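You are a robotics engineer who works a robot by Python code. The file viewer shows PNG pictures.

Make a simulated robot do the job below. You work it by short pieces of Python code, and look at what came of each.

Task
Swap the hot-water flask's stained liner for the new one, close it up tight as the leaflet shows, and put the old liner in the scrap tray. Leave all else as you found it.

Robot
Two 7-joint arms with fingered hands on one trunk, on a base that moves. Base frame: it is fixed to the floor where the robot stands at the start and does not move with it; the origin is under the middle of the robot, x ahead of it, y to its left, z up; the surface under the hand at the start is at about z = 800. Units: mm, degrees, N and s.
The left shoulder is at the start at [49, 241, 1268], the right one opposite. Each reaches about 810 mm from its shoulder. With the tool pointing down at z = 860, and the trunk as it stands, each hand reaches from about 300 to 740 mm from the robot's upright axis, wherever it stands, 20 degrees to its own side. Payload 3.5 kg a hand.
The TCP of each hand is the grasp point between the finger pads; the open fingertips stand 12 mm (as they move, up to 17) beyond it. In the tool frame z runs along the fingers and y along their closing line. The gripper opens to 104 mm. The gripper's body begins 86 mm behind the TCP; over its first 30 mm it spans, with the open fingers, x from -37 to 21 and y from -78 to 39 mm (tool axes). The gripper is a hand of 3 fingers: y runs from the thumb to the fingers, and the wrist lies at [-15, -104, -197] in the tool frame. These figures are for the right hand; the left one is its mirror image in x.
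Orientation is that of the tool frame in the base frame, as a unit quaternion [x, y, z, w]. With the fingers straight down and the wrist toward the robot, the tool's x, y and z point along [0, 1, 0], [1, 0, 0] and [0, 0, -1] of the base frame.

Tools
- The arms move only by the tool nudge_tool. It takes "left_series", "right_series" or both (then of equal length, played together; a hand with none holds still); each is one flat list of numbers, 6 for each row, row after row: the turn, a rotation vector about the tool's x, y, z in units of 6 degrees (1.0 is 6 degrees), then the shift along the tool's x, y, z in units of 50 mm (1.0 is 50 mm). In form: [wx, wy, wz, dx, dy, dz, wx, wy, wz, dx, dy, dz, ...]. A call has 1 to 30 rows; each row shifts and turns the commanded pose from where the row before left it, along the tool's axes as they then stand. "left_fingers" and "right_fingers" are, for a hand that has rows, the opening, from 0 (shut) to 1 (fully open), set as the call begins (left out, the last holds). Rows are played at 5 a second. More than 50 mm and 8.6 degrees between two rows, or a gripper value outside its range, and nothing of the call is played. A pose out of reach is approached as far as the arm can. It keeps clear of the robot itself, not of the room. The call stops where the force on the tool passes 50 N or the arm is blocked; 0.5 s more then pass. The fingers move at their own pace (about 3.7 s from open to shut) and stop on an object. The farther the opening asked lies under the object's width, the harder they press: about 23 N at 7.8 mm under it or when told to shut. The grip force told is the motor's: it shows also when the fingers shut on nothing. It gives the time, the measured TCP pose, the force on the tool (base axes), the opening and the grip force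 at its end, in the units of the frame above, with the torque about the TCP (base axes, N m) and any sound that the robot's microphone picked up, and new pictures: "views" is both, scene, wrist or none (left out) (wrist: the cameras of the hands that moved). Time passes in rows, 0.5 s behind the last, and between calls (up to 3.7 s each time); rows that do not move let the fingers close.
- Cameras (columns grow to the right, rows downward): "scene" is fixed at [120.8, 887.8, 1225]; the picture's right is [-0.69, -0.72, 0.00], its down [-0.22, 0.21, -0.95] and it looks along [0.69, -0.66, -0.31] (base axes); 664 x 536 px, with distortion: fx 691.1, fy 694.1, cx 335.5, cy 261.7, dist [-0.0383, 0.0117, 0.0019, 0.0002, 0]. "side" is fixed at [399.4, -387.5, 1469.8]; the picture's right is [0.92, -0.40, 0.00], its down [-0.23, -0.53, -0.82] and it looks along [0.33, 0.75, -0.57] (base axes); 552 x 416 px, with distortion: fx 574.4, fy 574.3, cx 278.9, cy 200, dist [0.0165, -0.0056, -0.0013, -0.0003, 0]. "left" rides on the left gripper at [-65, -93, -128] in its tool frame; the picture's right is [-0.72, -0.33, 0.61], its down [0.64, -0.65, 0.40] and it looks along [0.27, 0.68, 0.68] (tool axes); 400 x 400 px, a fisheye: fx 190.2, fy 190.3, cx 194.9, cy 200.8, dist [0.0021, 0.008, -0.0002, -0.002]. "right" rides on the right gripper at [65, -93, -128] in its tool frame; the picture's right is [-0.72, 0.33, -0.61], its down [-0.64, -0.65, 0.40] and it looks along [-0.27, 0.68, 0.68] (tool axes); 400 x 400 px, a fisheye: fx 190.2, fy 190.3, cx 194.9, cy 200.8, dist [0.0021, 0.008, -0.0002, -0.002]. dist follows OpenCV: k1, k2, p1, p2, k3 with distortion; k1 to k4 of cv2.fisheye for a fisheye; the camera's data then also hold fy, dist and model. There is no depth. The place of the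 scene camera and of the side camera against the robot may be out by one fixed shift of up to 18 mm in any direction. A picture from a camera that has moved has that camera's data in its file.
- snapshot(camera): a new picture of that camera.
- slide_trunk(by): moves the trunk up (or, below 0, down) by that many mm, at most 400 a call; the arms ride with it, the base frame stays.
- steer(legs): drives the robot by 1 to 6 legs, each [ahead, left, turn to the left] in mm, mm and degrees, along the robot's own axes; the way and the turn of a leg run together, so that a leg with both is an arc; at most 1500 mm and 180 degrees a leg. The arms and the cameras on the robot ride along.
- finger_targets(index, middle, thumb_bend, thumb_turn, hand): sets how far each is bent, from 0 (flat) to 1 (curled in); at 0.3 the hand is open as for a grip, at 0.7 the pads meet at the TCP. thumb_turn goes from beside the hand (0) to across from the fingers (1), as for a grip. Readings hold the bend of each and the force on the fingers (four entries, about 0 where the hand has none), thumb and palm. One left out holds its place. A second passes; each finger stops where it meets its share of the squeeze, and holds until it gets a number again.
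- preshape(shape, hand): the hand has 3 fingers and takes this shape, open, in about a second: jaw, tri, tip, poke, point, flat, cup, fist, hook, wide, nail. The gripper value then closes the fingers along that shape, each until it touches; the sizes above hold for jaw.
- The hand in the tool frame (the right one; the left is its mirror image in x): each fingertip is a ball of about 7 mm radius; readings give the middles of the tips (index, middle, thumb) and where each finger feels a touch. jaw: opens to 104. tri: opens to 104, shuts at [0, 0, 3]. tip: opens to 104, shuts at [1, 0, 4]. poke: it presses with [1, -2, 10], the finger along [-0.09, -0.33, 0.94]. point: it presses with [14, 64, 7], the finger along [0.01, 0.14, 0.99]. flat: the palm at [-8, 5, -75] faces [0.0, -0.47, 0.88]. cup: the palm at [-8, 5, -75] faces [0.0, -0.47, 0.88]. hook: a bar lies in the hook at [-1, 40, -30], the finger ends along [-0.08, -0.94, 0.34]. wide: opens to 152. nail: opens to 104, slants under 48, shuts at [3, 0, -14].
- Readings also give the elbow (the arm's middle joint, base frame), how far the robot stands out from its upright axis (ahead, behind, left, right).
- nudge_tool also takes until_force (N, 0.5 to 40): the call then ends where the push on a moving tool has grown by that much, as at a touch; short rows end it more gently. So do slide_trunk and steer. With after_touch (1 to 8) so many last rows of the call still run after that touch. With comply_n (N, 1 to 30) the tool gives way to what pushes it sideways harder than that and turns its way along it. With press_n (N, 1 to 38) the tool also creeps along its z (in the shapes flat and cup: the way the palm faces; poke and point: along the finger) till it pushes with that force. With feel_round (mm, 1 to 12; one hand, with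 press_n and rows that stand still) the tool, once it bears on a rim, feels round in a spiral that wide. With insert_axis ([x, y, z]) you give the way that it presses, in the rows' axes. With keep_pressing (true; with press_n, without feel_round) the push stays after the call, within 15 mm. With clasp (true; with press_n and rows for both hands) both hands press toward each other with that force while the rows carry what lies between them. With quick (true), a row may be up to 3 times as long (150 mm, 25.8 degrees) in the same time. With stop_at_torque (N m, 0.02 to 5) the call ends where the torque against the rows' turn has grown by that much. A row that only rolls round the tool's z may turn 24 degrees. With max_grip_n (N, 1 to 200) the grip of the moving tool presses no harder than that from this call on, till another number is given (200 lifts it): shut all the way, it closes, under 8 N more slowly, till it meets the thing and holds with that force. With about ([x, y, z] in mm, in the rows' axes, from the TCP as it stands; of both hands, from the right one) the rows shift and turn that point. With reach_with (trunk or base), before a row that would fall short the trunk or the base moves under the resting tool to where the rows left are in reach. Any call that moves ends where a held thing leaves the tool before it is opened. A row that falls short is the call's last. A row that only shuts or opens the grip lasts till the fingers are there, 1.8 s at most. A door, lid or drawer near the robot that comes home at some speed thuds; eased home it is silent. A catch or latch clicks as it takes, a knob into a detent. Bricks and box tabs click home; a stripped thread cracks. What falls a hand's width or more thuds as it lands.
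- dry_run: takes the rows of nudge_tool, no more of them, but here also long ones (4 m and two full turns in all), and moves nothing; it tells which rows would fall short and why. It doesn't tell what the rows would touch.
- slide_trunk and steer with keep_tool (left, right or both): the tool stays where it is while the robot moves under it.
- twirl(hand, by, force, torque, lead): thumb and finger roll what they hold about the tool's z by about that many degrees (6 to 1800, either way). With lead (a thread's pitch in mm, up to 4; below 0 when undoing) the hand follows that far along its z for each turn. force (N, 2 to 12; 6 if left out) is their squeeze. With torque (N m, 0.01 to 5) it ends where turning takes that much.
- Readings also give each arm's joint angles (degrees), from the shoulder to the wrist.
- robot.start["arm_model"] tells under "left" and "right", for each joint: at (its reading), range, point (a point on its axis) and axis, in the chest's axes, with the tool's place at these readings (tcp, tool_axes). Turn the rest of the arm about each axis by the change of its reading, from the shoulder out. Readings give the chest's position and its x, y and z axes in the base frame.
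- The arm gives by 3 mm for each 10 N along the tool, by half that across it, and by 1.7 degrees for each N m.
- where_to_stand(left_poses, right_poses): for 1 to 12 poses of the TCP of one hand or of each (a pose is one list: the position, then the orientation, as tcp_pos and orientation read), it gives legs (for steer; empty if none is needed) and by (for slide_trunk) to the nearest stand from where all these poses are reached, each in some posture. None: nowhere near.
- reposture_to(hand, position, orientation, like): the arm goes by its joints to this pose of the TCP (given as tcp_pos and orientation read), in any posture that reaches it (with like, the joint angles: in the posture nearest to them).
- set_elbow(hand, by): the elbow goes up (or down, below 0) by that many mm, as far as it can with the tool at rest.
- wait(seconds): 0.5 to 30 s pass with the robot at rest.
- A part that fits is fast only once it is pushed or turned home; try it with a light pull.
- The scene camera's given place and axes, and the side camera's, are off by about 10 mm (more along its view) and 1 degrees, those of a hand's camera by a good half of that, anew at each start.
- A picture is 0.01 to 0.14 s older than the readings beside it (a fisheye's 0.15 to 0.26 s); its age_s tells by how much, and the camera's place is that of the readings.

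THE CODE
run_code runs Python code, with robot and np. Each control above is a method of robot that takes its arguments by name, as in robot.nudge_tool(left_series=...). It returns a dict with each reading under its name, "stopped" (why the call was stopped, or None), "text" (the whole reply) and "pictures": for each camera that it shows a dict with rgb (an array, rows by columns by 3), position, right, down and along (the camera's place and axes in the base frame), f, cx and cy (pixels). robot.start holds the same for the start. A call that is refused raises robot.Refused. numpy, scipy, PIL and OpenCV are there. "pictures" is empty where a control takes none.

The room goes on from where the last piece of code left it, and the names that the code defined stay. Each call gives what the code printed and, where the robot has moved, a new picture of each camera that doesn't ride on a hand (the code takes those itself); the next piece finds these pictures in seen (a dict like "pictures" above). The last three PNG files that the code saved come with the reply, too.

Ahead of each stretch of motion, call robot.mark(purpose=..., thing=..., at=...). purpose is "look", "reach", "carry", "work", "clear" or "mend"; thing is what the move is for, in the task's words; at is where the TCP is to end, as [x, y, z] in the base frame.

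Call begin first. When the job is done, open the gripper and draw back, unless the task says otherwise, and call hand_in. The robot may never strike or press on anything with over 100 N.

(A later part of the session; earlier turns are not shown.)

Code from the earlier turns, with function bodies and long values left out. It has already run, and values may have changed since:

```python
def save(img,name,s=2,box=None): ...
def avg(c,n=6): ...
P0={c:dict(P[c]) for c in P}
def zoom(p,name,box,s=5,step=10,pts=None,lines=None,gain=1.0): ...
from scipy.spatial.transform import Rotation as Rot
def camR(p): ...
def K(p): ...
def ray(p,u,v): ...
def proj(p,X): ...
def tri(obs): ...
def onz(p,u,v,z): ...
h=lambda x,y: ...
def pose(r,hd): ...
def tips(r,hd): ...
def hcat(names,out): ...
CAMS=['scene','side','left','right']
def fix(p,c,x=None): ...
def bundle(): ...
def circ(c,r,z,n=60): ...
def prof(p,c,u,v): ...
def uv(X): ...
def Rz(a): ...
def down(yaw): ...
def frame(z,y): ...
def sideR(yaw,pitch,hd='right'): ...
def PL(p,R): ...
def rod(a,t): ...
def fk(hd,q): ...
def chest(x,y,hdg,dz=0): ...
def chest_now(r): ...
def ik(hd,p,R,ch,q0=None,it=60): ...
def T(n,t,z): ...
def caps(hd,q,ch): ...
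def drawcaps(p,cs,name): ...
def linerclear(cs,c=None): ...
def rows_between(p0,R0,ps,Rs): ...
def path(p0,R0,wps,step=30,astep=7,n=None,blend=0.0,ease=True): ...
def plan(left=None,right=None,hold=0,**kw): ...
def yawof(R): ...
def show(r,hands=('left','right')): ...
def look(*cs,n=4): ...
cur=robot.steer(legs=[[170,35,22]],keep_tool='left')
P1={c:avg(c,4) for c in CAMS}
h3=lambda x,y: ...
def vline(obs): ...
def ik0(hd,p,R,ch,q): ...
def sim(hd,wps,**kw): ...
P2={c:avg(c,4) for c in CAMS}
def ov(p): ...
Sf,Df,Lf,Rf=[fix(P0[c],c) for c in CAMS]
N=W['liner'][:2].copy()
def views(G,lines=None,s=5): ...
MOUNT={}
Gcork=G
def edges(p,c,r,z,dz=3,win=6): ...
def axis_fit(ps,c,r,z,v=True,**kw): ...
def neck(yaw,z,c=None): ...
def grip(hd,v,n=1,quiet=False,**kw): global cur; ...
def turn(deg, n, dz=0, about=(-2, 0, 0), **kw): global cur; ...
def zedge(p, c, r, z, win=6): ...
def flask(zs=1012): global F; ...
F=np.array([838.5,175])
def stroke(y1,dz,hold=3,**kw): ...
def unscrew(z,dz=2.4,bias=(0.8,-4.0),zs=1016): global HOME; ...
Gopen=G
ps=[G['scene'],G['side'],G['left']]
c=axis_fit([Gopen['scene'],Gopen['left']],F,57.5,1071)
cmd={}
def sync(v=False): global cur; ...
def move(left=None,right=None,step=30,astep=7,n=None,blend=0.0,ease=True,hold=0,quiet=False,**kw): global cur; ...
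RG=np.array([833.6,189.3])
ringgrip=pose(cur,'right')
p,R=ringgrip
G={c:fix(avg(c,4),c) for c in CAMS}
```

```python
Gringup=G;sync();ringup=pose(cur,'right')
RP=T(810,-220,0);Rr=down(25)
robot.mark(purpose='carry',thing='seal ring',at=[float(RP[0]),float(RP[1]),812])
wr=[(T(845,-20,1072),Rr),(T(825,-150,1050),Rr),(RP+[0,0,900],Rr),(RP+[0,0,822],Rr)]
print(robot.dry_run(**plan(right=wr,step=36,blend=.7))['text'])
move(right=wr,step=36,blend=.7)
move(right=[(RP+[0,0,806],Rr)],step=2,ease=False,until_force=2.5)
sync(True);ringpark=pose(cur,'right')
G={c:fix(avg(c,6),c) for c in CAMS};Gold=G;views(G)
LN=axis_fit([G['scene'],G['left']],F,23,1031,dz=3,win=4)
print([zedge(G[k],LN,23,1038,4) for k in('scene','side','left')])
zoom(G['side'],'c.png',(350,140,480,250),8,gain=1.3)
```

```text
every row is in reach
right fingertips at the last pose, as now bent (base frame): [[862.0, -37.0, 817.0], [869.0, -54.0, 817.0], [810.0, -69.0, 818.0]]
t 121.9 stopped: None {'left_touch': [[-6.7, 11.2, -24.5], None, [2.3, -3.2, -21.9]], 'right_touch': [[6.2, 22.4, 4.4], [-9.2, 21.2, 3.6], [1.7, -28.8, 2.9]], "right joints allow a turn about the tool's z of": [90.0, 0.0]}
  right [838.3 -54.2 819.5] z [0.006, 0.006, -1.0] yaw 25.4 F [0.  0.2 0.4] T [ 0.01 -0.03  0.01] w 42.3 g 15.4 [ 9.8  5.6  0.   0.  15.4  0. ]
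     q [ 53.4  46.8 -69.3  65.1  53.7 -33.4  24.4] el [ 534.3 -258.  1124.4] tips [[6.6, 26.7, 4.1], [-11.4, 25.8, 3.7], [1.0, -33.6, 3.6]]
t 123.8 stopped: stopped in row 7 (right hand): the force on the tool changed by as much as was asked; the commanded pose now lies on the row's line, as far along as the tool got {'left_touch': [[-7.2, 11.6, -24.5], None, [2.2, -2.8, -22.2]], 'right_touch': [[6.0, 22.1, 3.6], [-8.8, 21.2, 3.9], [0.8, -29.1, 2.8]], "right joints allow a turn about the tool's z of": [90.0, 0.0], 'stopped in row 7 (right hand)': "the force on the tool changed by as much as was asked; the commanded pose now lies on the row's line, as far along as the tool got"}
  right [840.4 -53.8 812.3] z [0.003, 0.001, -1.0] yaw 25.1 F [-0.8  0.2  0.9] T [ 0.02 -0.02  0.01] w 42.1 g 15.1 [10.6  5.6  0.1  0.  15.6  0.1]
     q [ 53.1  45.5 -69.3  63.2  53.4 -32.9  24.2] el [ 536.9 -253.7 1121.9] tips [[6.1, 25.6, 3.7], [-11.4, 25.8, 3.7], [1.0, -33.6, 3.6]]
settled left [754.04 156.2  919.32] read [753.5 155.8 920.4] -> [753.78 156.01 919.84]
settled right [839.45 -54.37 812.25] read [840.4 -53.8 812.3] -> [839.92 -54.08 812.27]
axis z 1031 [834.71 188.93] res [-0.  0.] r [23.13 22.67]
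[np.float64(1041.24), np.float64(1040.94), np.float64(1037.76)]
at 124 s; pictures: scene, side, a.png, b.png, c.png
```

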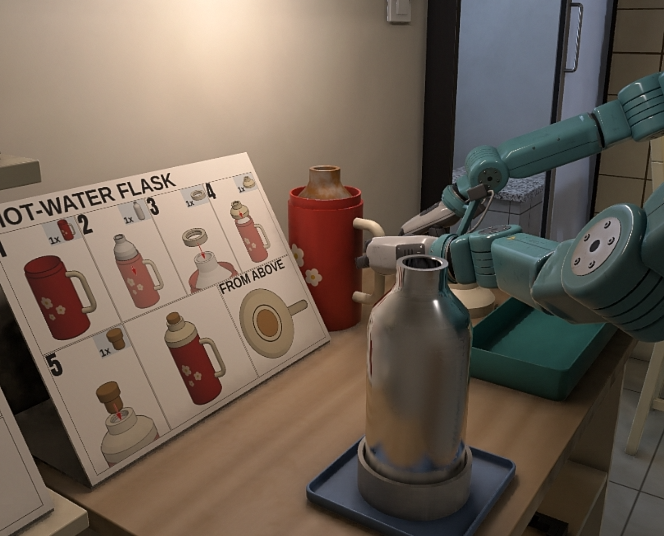

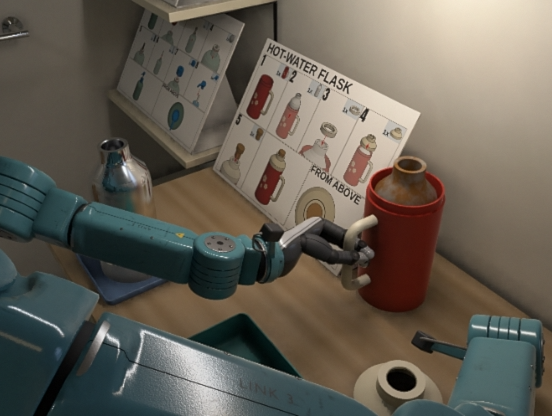

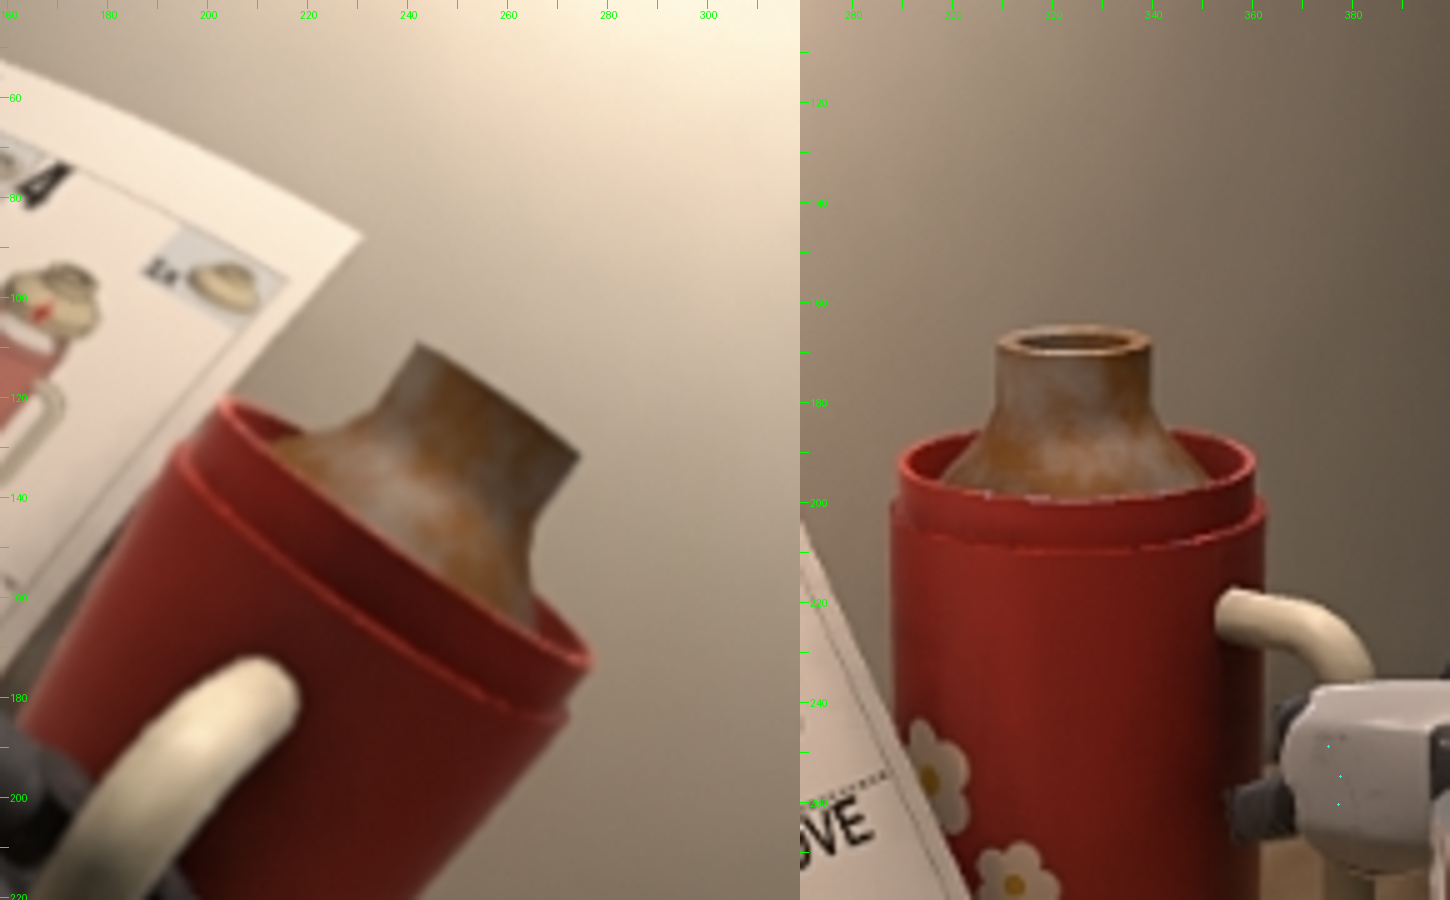

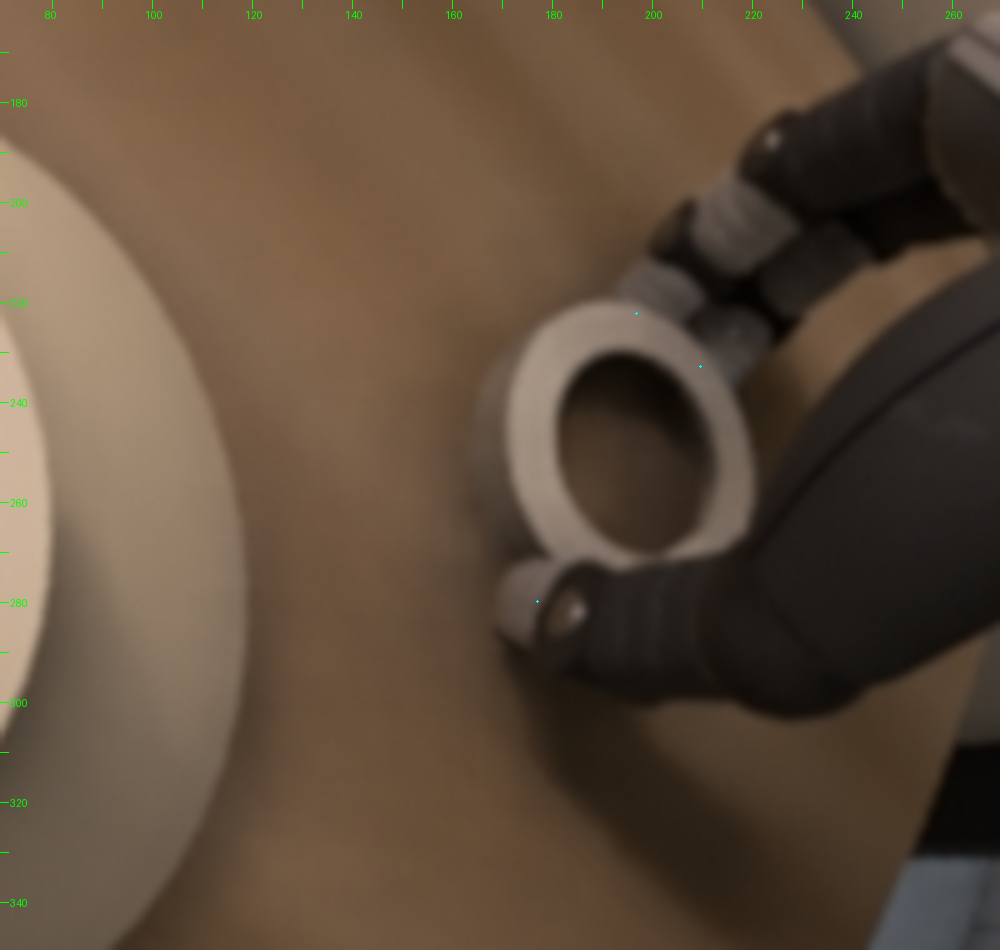

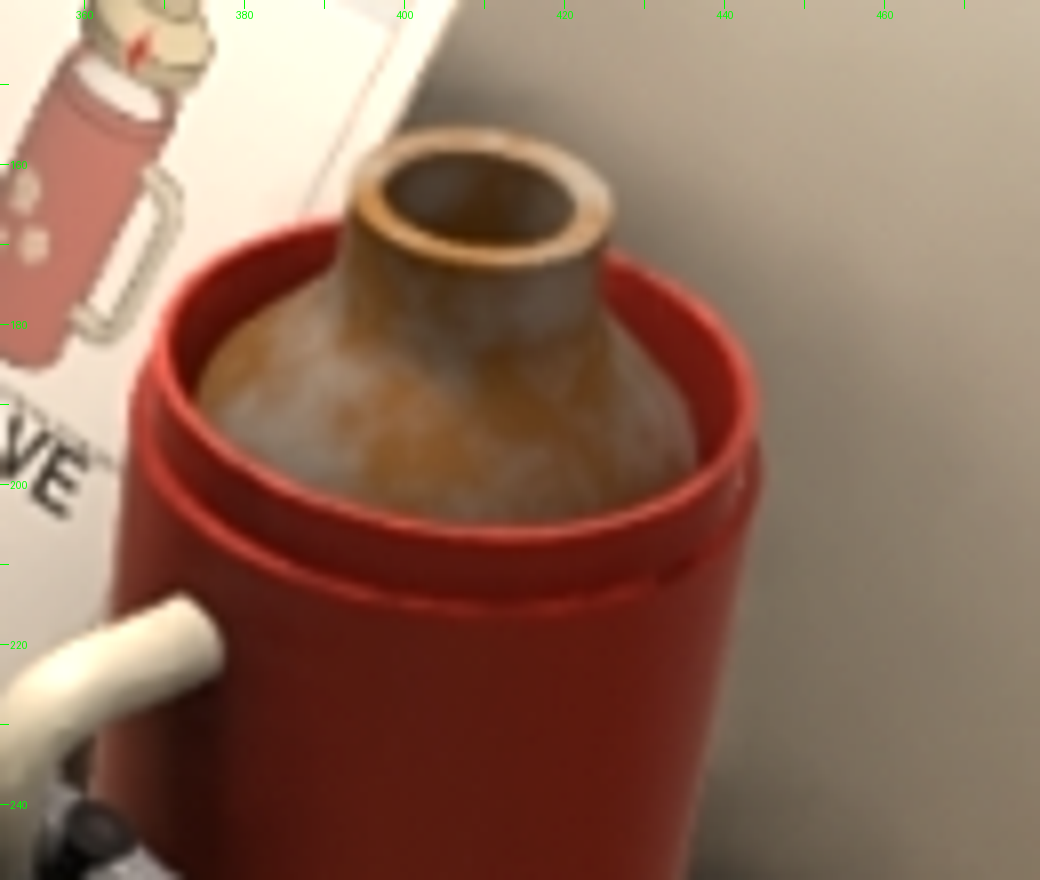

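```python
robot.mark(purpose='clear',thing='seal ring',at=[840,-54,880])
p,R=pose(cur,'right')
move(right=[(p+[0,0,.5],None)],n=1,hold=1,right_fingers=0.62)
Gringpark,=look('right');zoom(Gringpark,'c.png',(70,160,270,350),5)
LN=np.array([834.2,189.0])
robot.mark(purpose='reach',thing='old liner',at=[834,189,1032])
move(right=[(p+[0,0,80],None),(T(820,-130,1060),down(30)),neck(32,1088,LN),neck(32,1058,LN)],step=36,blend=.7)
move(right=[neck(32,1032.5,LN)],step=10)
grip('right',0,max_grip_n=18)
sync(True);lingrip=pose(cur,'right')
G={c:fix(avg(c,4),c) for c in CAMS};views(G)
```

```text
t 125.2 stopped: None {'left_touch': [[-6.8, 10.8, -25.2], None, [2.5, -2.7, -22.3]], "right joints allow a turn about the tool's z of": [90.0, 0.0]}
  right [838.2 -52.9 813.8] z [0.003, 0.001, -1.0] yaw 25.1 F [-0.6  1.  -0.3] T [0.03 0.02 0.  ] w 65.4 g 0.0 [0.  0.1 0.1 0.1 0.1 0.1]
     q [ 53.1  45.6 -69.2  63.4  53.4 -33.   24.2] el [ 536.9 -253.7 1121.9] tips [[5.2, 39.1, 3.7], [-10.3, 39.4, 3.2], [0.2, -39.7, 2.9]]
t 128.6 stopped: None {'left_touch': [[-6.1, 11.5, -24.8], None, [1.5, -2.8, -22.2]], "right joints allow a turn about the tool's z of": [60.0, -40.0]}
  right [ 833.7  189.2 1057.8] z [-0.001, 0.003, -1.0] yaw 32.1 F [-0.2 -0.5 -0.2] T [-0.02 -0.01  0.02] w 65.4 g 0.0 [0.1 0.  0.  0.  0.  0.1]
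     q [ 82.3  20.8 -67.5  62.5  53.3 -67.5  30.3] el [ 589.9 -102.4 1214.5] tips [[5.2, 39.1, 3.7], [-10.3, 39.4, 3.2], [0.2, -39.7, 2.9]]
t 129.9 stopped: None {'left_touch': [[-7.4, 11.3, -24.8], None, [2.4, -3.2, -22.2]], "right joints allow a turn about the tool's z of": [60.0, -40.0]}
  right [ 836.8  189.3 1032.7] z [0.0, 0.004, -1.0] yaw 32.1 F [ 1.1 -0.4 -0.5] T [0.01 0.03 0.  ] w 65.4 g 0.1 [0.  0.  0.  0.  0.  0.1]
     q [ 79.9  20.4 -67.8  61.1  52.  -64.6  30. ] el [ 588.7 -103.7 1199.2] tips [[5.2, 39.1, 3.7], [-10.3, 39.4, 3.2], [0.2, -39.7, 2.9]]
t 131.8 stopped: None {'left_mean force': [0.13, -0.17, 1.03], 'left_touch': [[-7.0, 10.7, -25.1], None, [2.2, -3.6, -21.8]], 'right_mean force': [0.18, 0.06, 0.01], 'right_touch': [[4.6, 20.6, 4.0], [-8.2, 20.3, 3.4], [-0.9, -24.5, 3.3]], "right joints allow a turn about the tool's z of": [60.0, -40.0]}
  left [753.6 155.8 920.3] z [0.796, -0.52, -0.309] yaw 57.1 F [ 0.3 -0.6  0.6] T [-0.05  0.08 -0.01] w 0.1 g 22.9 [7.8 0.  0.  0.1 7.7 0. ]
     q [ 42.5  -6.6 -69.6  57.7 -45.3 -41.5 167.6] el [ 310.2  323.6 1039. ] tips [[-6.5, 3.3, 4.7], [10.7, 2.5, 1.8], [2.4, 2.2, -1.7]]
  right [ 836.8  189.2 1032.6] z [0.0, 0.004, -1.0] yaw 32.1 F [-0.5 -0.8  1.1] T [ 0.04 -0.02 -0.08] w 36.7 g 12.2 [ 7.2  4.4  0.   0.  11.7  0. ]
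     q [ 79.8  20.4 -67.8  61.1  51.9 -64.6  30. ] el [ 588.7 -103.7 1199.2] tips [[7.5, 25.0, 3.8], [-10.7, 23.8, 3.9], [0.1, -29.1, 3.1]]
settled left [754.13 156.2  919.31] read [753.6 155.8 920.3] -> [753.83 155.99 919.82]
settled right [ 834.75  189.4  1032.77] read [ 836.8  189.2 1032.6] -> [ 834.78  189.49 1032.59]
at 132 s; pictures: scene, side, c.png, a.png, b.png
```

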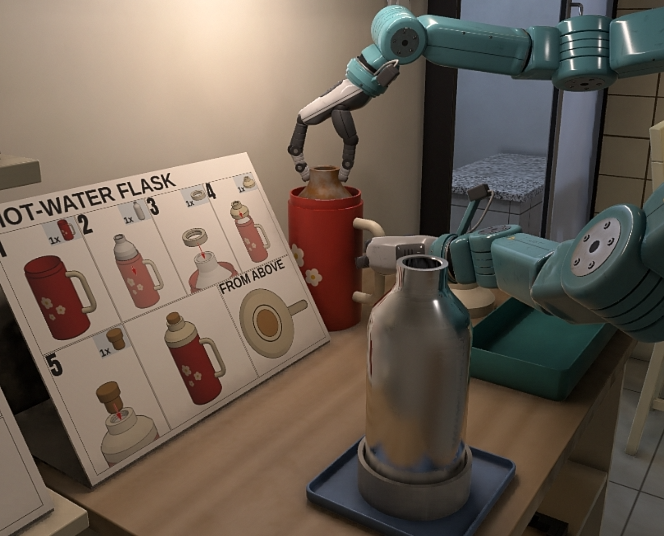

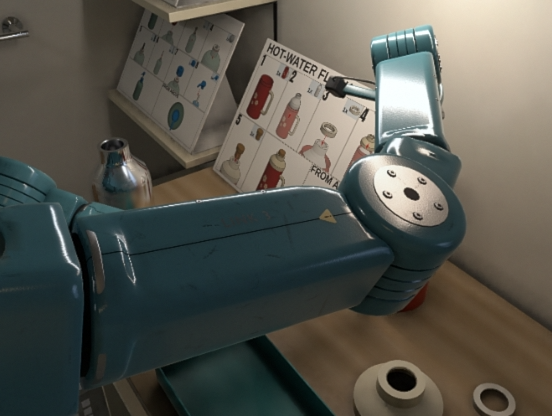

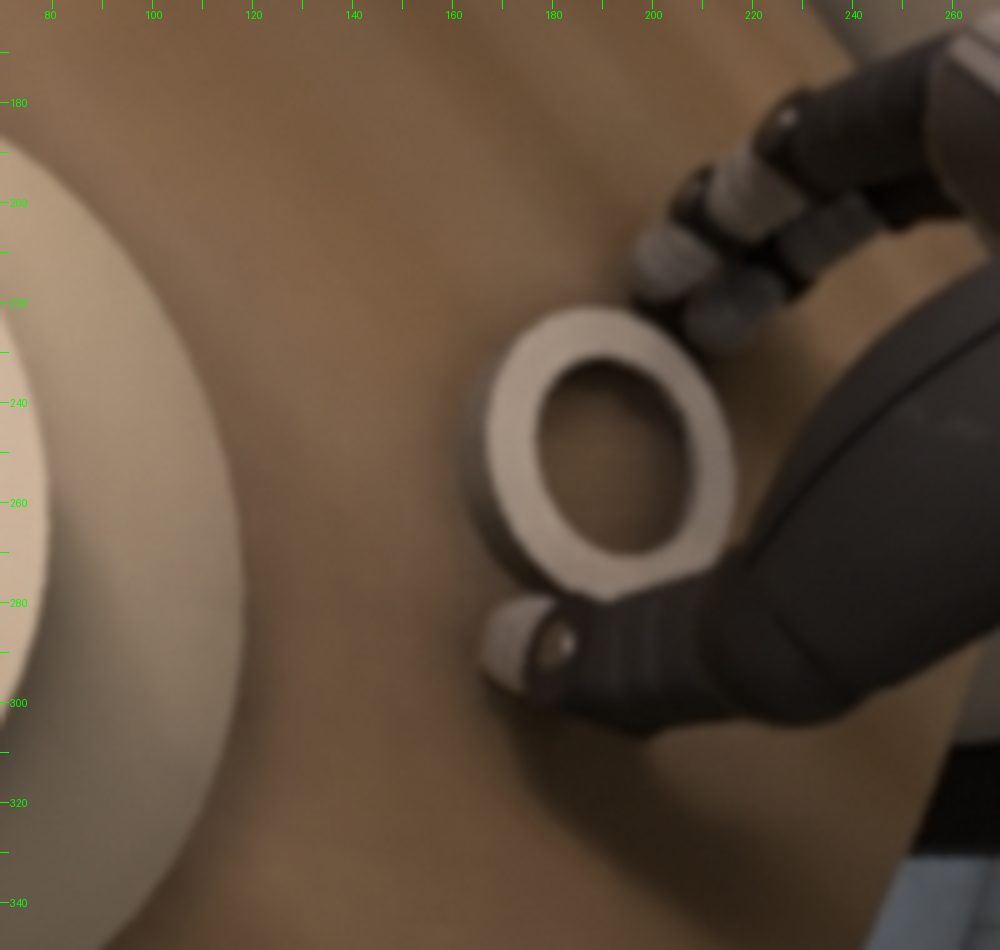

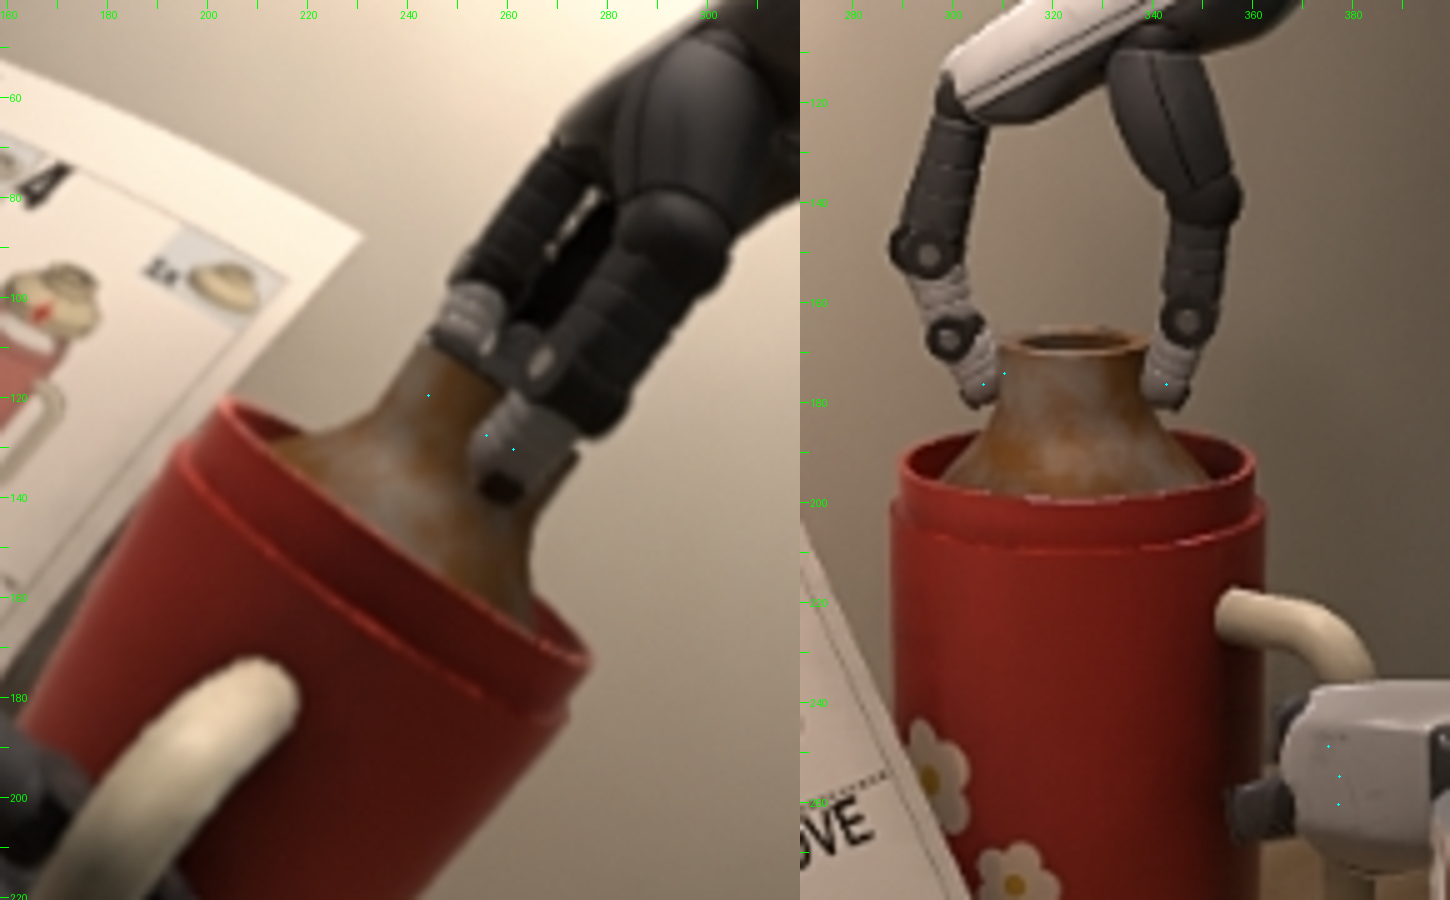

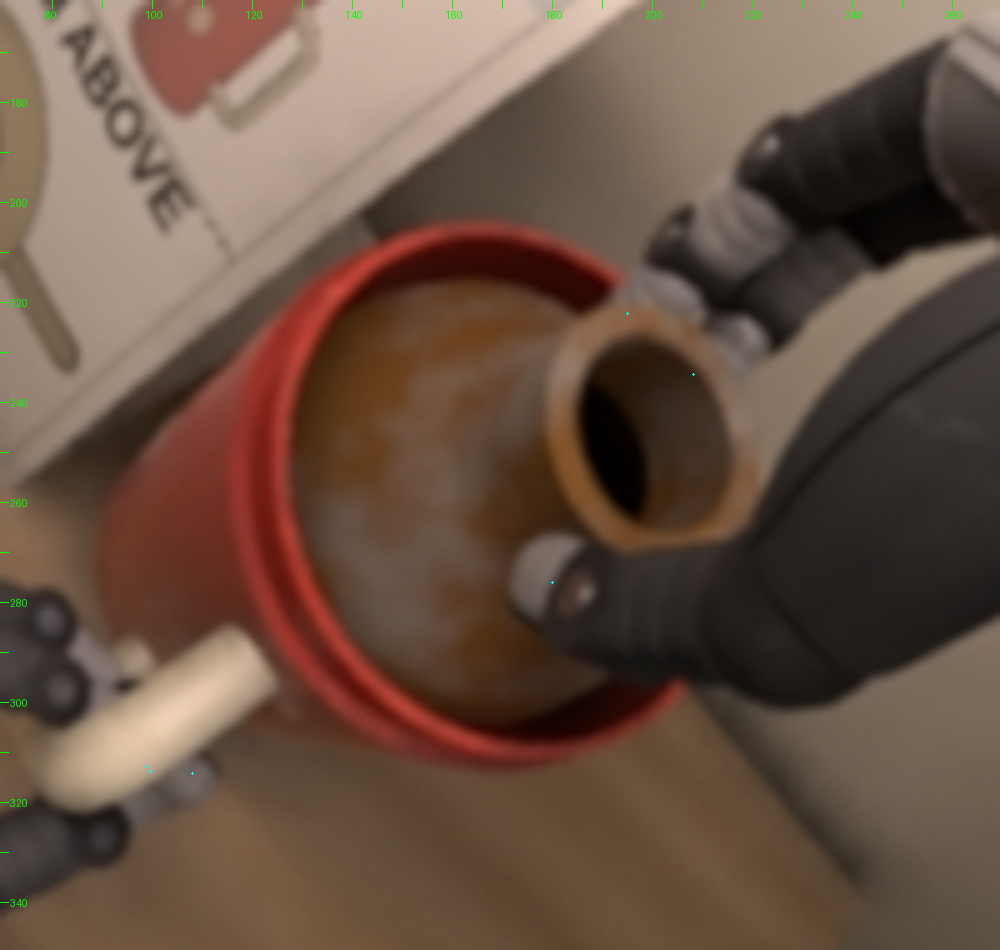

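```python
p,R=lingrip
print(robot.dry_run(**plan(right=[(p+[0,0,225],None)],step=15))['text'])
robot.mark(purpose='work',thing='old liner',at=[834,189,1250])
move(right=[(p+[0,0,30],None)],step=5,hold=2)
G={c:fix(avg(c,4),c) for c in CAMS};views(G)
print('shell rim',[zedge(G[k],F,53,1004,4) for k in('scene','left')]);flask(0)
```

```text
every row is in reach
right fingertips at the last pose, as now bent (base frame): [[853.0, 209.0, 1253.0], [861.0, 193.0, 1253.0], [810.0, 174.0, 1254.0]]
t 133.9 stopped: None {'left_mean force': [-0.02, 0.0, 1.02], 'left_touch': [[-7.0, 11.3, -24.6], None, [2.6, -4.1, -22.3]], 'right_mean force': [0.33, 0.2, -3.35], 'right_touch': [[4.9, 20.3, 4.0], [-9.0, 18.6, 4.3], [-0.1, -24.7, 2.2]], "right joints allow a turn about the tool's z of": [60.0, -40.0]}
  right [ 834.4  190.6 1059.9] z [0.0, 0.004, -1.0] yaw 32.1 F [-0.3  0.6 -2.8] T [-0.02 -0.01  0.01] w 35.9 g 17.8 [10.6  5.7  0.1  0.1 16.8  0.1]
     q [ 82.2  20.6 -66.6  62.4  52.9 -67.9  29.8] el [ 593.  -102.9 1213.9] tips [[7.8, 23.9, 3.9], [-11.5, 23.3, 3.9], [0.1, -29.1, 3.1]]
shell rim [np.float64(1005.83), np.float64(1002.07)]
axis z 982 [833.68 188.69] res [0. 0.] r [56.37 56.27]
at 134 s; pictures: scene, side, a.png, b.png
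```

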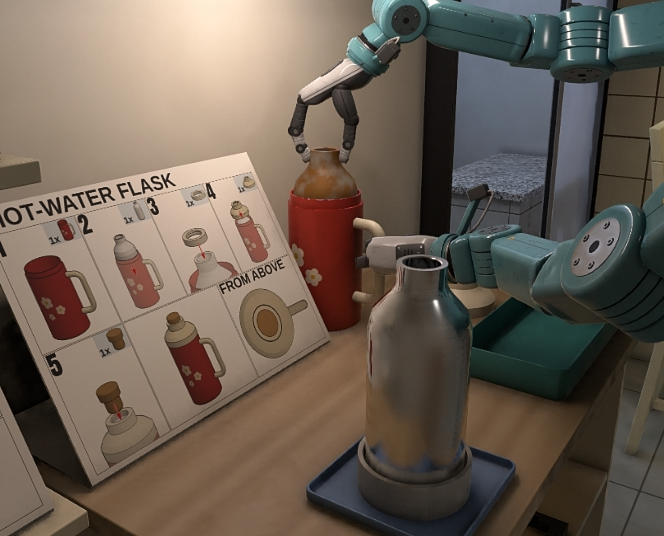

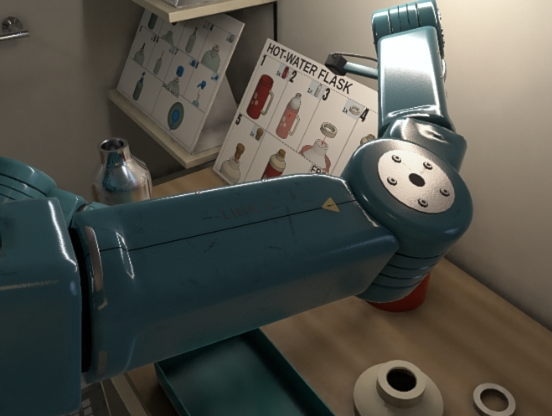

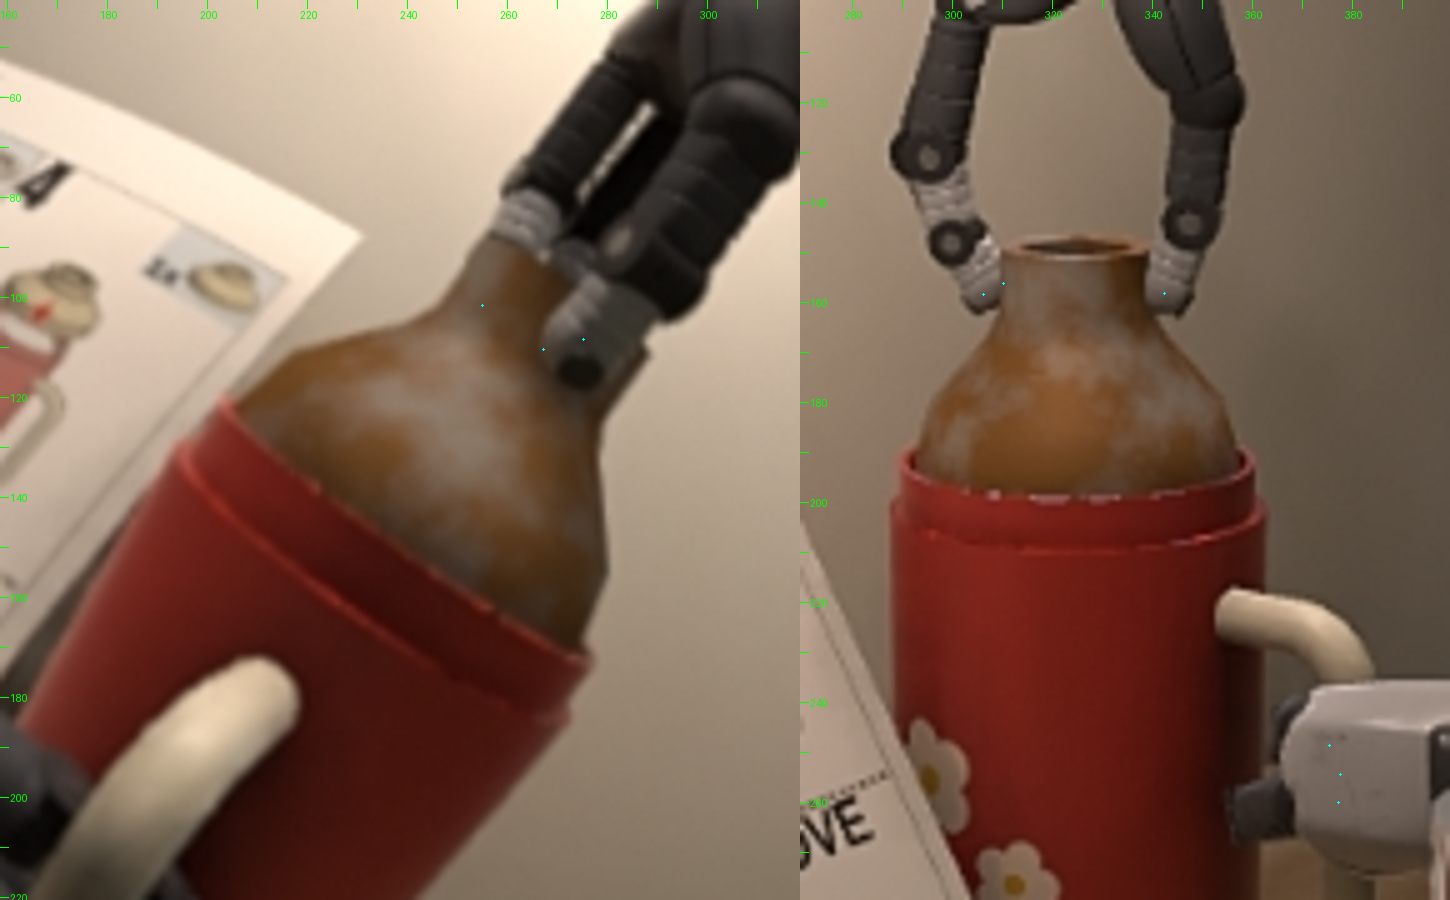

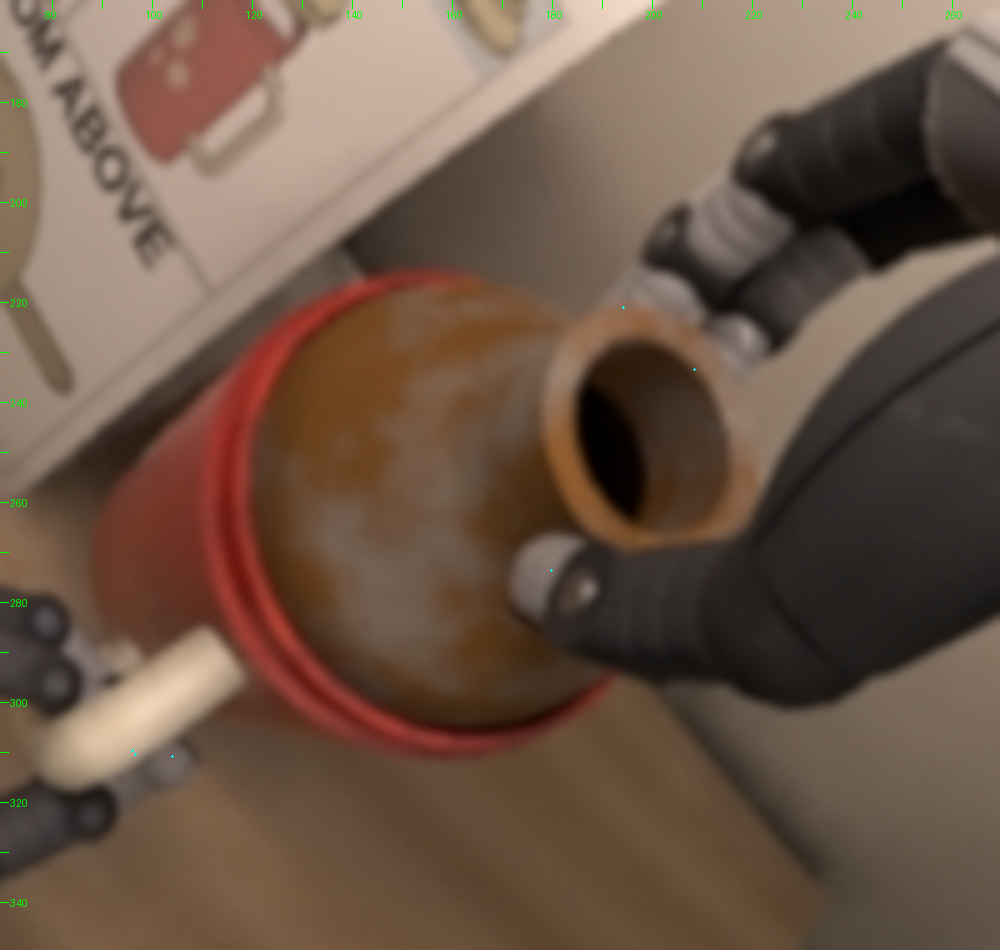

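```python
move(right=[(p+[0,0,222],None)],step=16,hold=2)
flask(0)
G={c:fix(avg(c,4),c) for c in CAMS};Gout=G;linout=pose(cur,'right')
zoom(G['scene'],'a.png',(260,0,400,230),5);zoom(G['left'],'b.png',(150,0,400,250),4)
print('shell rim',[zedge(G[k],F,53,1004,4) for k in('scene','left')])
```

```text
t 136.4 stopped: stopped in row 10 (right hand): the arm was blocked (hand on something outside); the commanded pose is now the measured one {'left_touch': [[-8.4, 9.5, -30.4], None, [2.1, -3.5, -27.1]], 'right_touch': [[4.8, 20.0, 3.2], [-9.2, 18.9, 4.2], [-0.2, -23.8, 2.7]], "right joints allow a turn about the tool's z of": [60.0, -40.0], 'the right wrist leant on something, up to 49 N': '', 'hardest press of base, trunk or arm so far': '42 N', 'stops so far': 1, 'stopped in row 10 (right hand)': 'the arm was blocked (hand on something outside); the commanded pose is now the measured one'}
  right [ 837.3  188.  1170.7] z [-0.023, -0.012, -1.0] yaw 31.6 F [ 0.4  0.2 -1.9] T [0.   0.01 0.01] w 35.8 g 18.4 [10.7  5.7  0.1  0.  16.8  0.1]
     q [ 94.2  17.2 -63.2  55.1  58.9 -78.8  24.2] el [ 592.   -82.5 1280.1] tips [[7.8, 23.9, 3.9], [-11.5, 23.3, 3.9], [0.1, -29.1, 3.1]]
axis z 982 [830.98 187.07] res [ 0. -0.] r [56.07 56.52]
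shell rim [np.float64(1006.71), np.float64(1004.4)]
at 136 s; hardest press of base, trunk or arm so far: 42 N; pictures: scene, side, a.png, b.png
```

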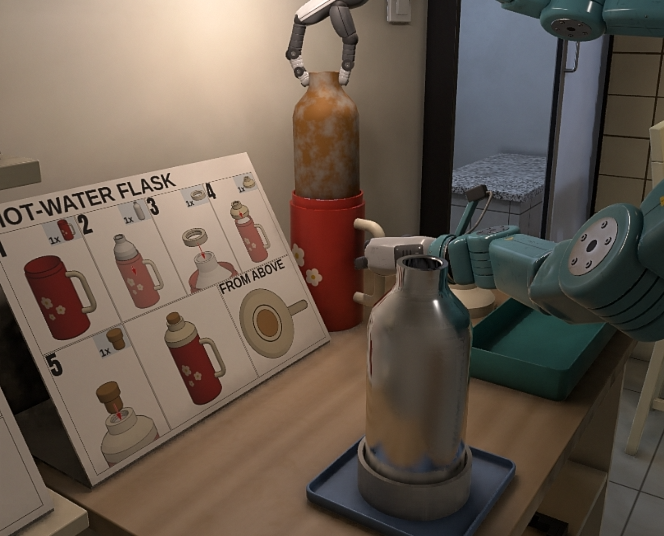

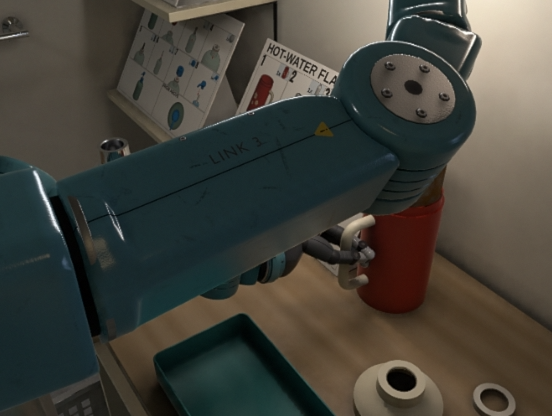

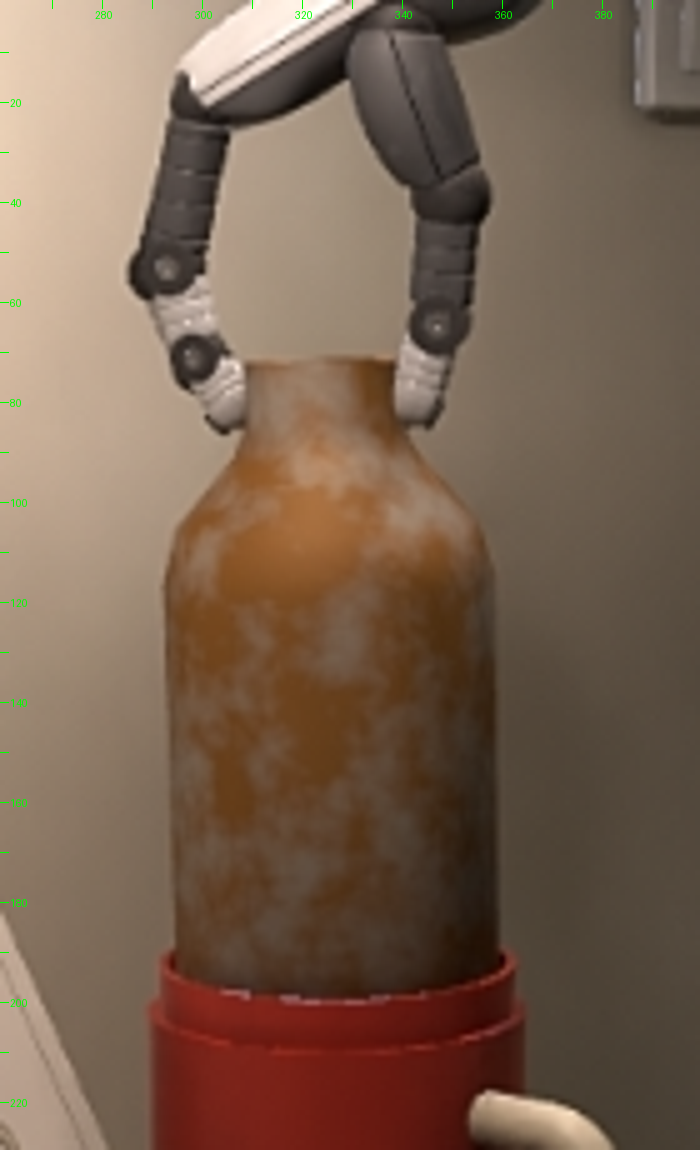

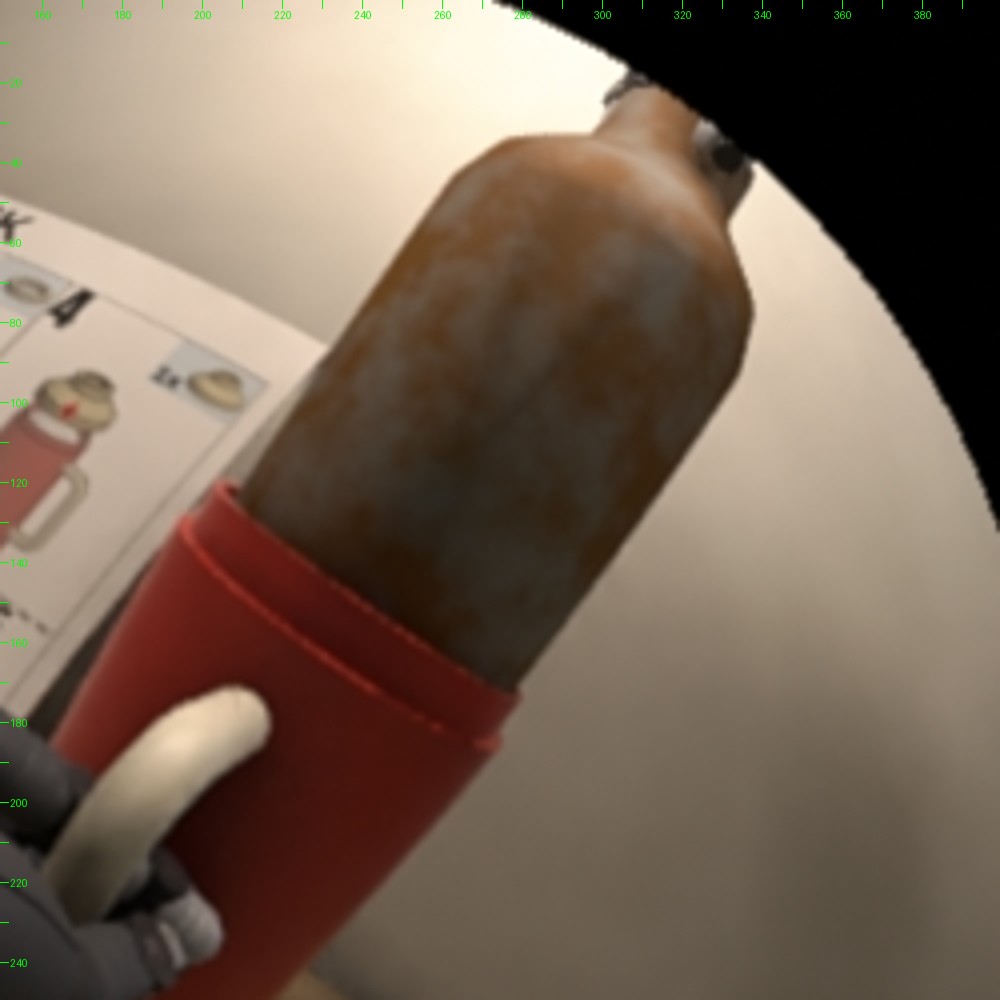

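```python
print(cur['text'])
pp,RR,pts,axs=fk('right',cur['right_joint angles']);c,C=chest_now(cur);wrist=C@pts[5]+c;print('wrist',wrist)
top=wrist+[0,0,42]
pics={'r0':fix(P0['right'],'right'),'l0':fix(P0['left'],'left'),'r1':fix(P1['right'],'right'),'l2':fix(P2['left'],'left'),'r2':fix(P2['right'],'right'),'rnow':G['right'],'lnow':G['left'],'side':G['side'],'scene':G['scene']}
for k,p_ in pics.items(): print(k,proj(p_,top),proj(p_,T(980,0,1410)))
zoom(G['right'],'a.png',(0,0,400,400),3)
zoom(G['left'],'b.png',(0,0,400,400),3)
zoom(P0['right'],'c.png',(0,0,400,200),4,gain=1.2)
```

```text
t: 136.4
left_tcp_pos: [755.5, 156.2, 918.5]
left_orientation: [0.224, 0.777, -0.172, 0.563]
left_ft_force: [0.3, 0.3, -0.5]
left_torque: [-0.02, 0.05, -0.02]
left_grip_width: 0.1
left_finger_force: 23.4
left_shape: jaw
left_bend: [0.72, 0.72, 0.75, 1.0]
left_finger forces: [1.4, 0.0, 0.0, 0.1, 1.1, 0.0]
left_fingertips: [[-7.1, 0.1, 2.2], [11.2, 3.2, 1.9], [1.8, 3.3, -1.0]]
left_touch: [[-8.4, 9.5, -30.4], -, [2.1, -3.5, -27.1]]
left_joint angles: [42.4, -6.7, -69.6, 57.4, -45.6, -41.4, 167.9]
left_elbow: [310.8, 323.8, 1038.3]
right_tcp_pos: [837.3, 188.0, 1170.7]
right_orientation: [0.488, 0.873, -0.011, -0.007]
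right_ft_force: [0.4, 0.2, -1.9]
right_torque: [0.0, 0.01, 0.01]
right_grip_width: 35.8
right_finger_force: 18.4
right_shape: jaw
right_bend: [0.57, 0.57, 0.55, 1.0]
right_finger forces: [10.7, 5.7, 0.1, 0.0, 16.8, 0.1]
right_fingertips: [[7.8, 23.9, 3.9], [-11.5, 23.3, 3.9], [0.1, -29.1, 3.1]]
right_touch: [[4.8, 20.0, 3.2], [-9.2, 18.9, 4.2], [-0.2, -23.8, 2.7]]
right_joint angles: [94.2, 17.2, -63.2, 55.1, 58.9, -78.8, 24.2]
right_elbow: [592.0, -82.5, 1280.1]
right joints allow a turn about the tool's z of: [60.0, -40.0]
the right wrist leant on something, up to 49 N
trunk travel left (down, up): [-362.0, 392.0]
robot x, y, heading: [159.0, 62.5, 22.5]
stands out: [738.0, 240.0, 299.0, 382.0]
chest position: [188.4, 77.6, 1269.1]
chest axes: [[0.9208, 0.3807, -0.0848], [-0.382, 0.9242, 0.0004], [0.0785, 0.0321, 0.9964]]
hardest press of base, trunk or arm so far: 42 N
stops so far: 1
stopped in row 10 (right hand): the arm was blocked (hand on something outside); the commanded pose is now the measured one
wrist [ 762.59  121.63 1369.65]
r0 [[264.78 -37.74]] [[244.87 -22.73]]
l0 [[ 75.96 -34.38]] [[69.42 14.56]]
r1 [[434.81 120.74]] [[369.23  89.14]]
l2 [[410.54  -1.31]] [[358.36  25.56]]
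r2 [[298.67 195.16]] [[424.75  54.75]]
rnow [[369.44 233.04]] [[417.12 113.46]]
lnow [[393.83 -24.17]] [[353.67   0.89]]
side [[ 438.23 -133.37]] [[ 544.87 -145.19]]
scene [[ 394.88 -109.98]] [[258.19 -94.92]]
at 136 s; hardest press of base, trunk or arm so far: 42 N; pictures: a.png, b.png, c.png
```

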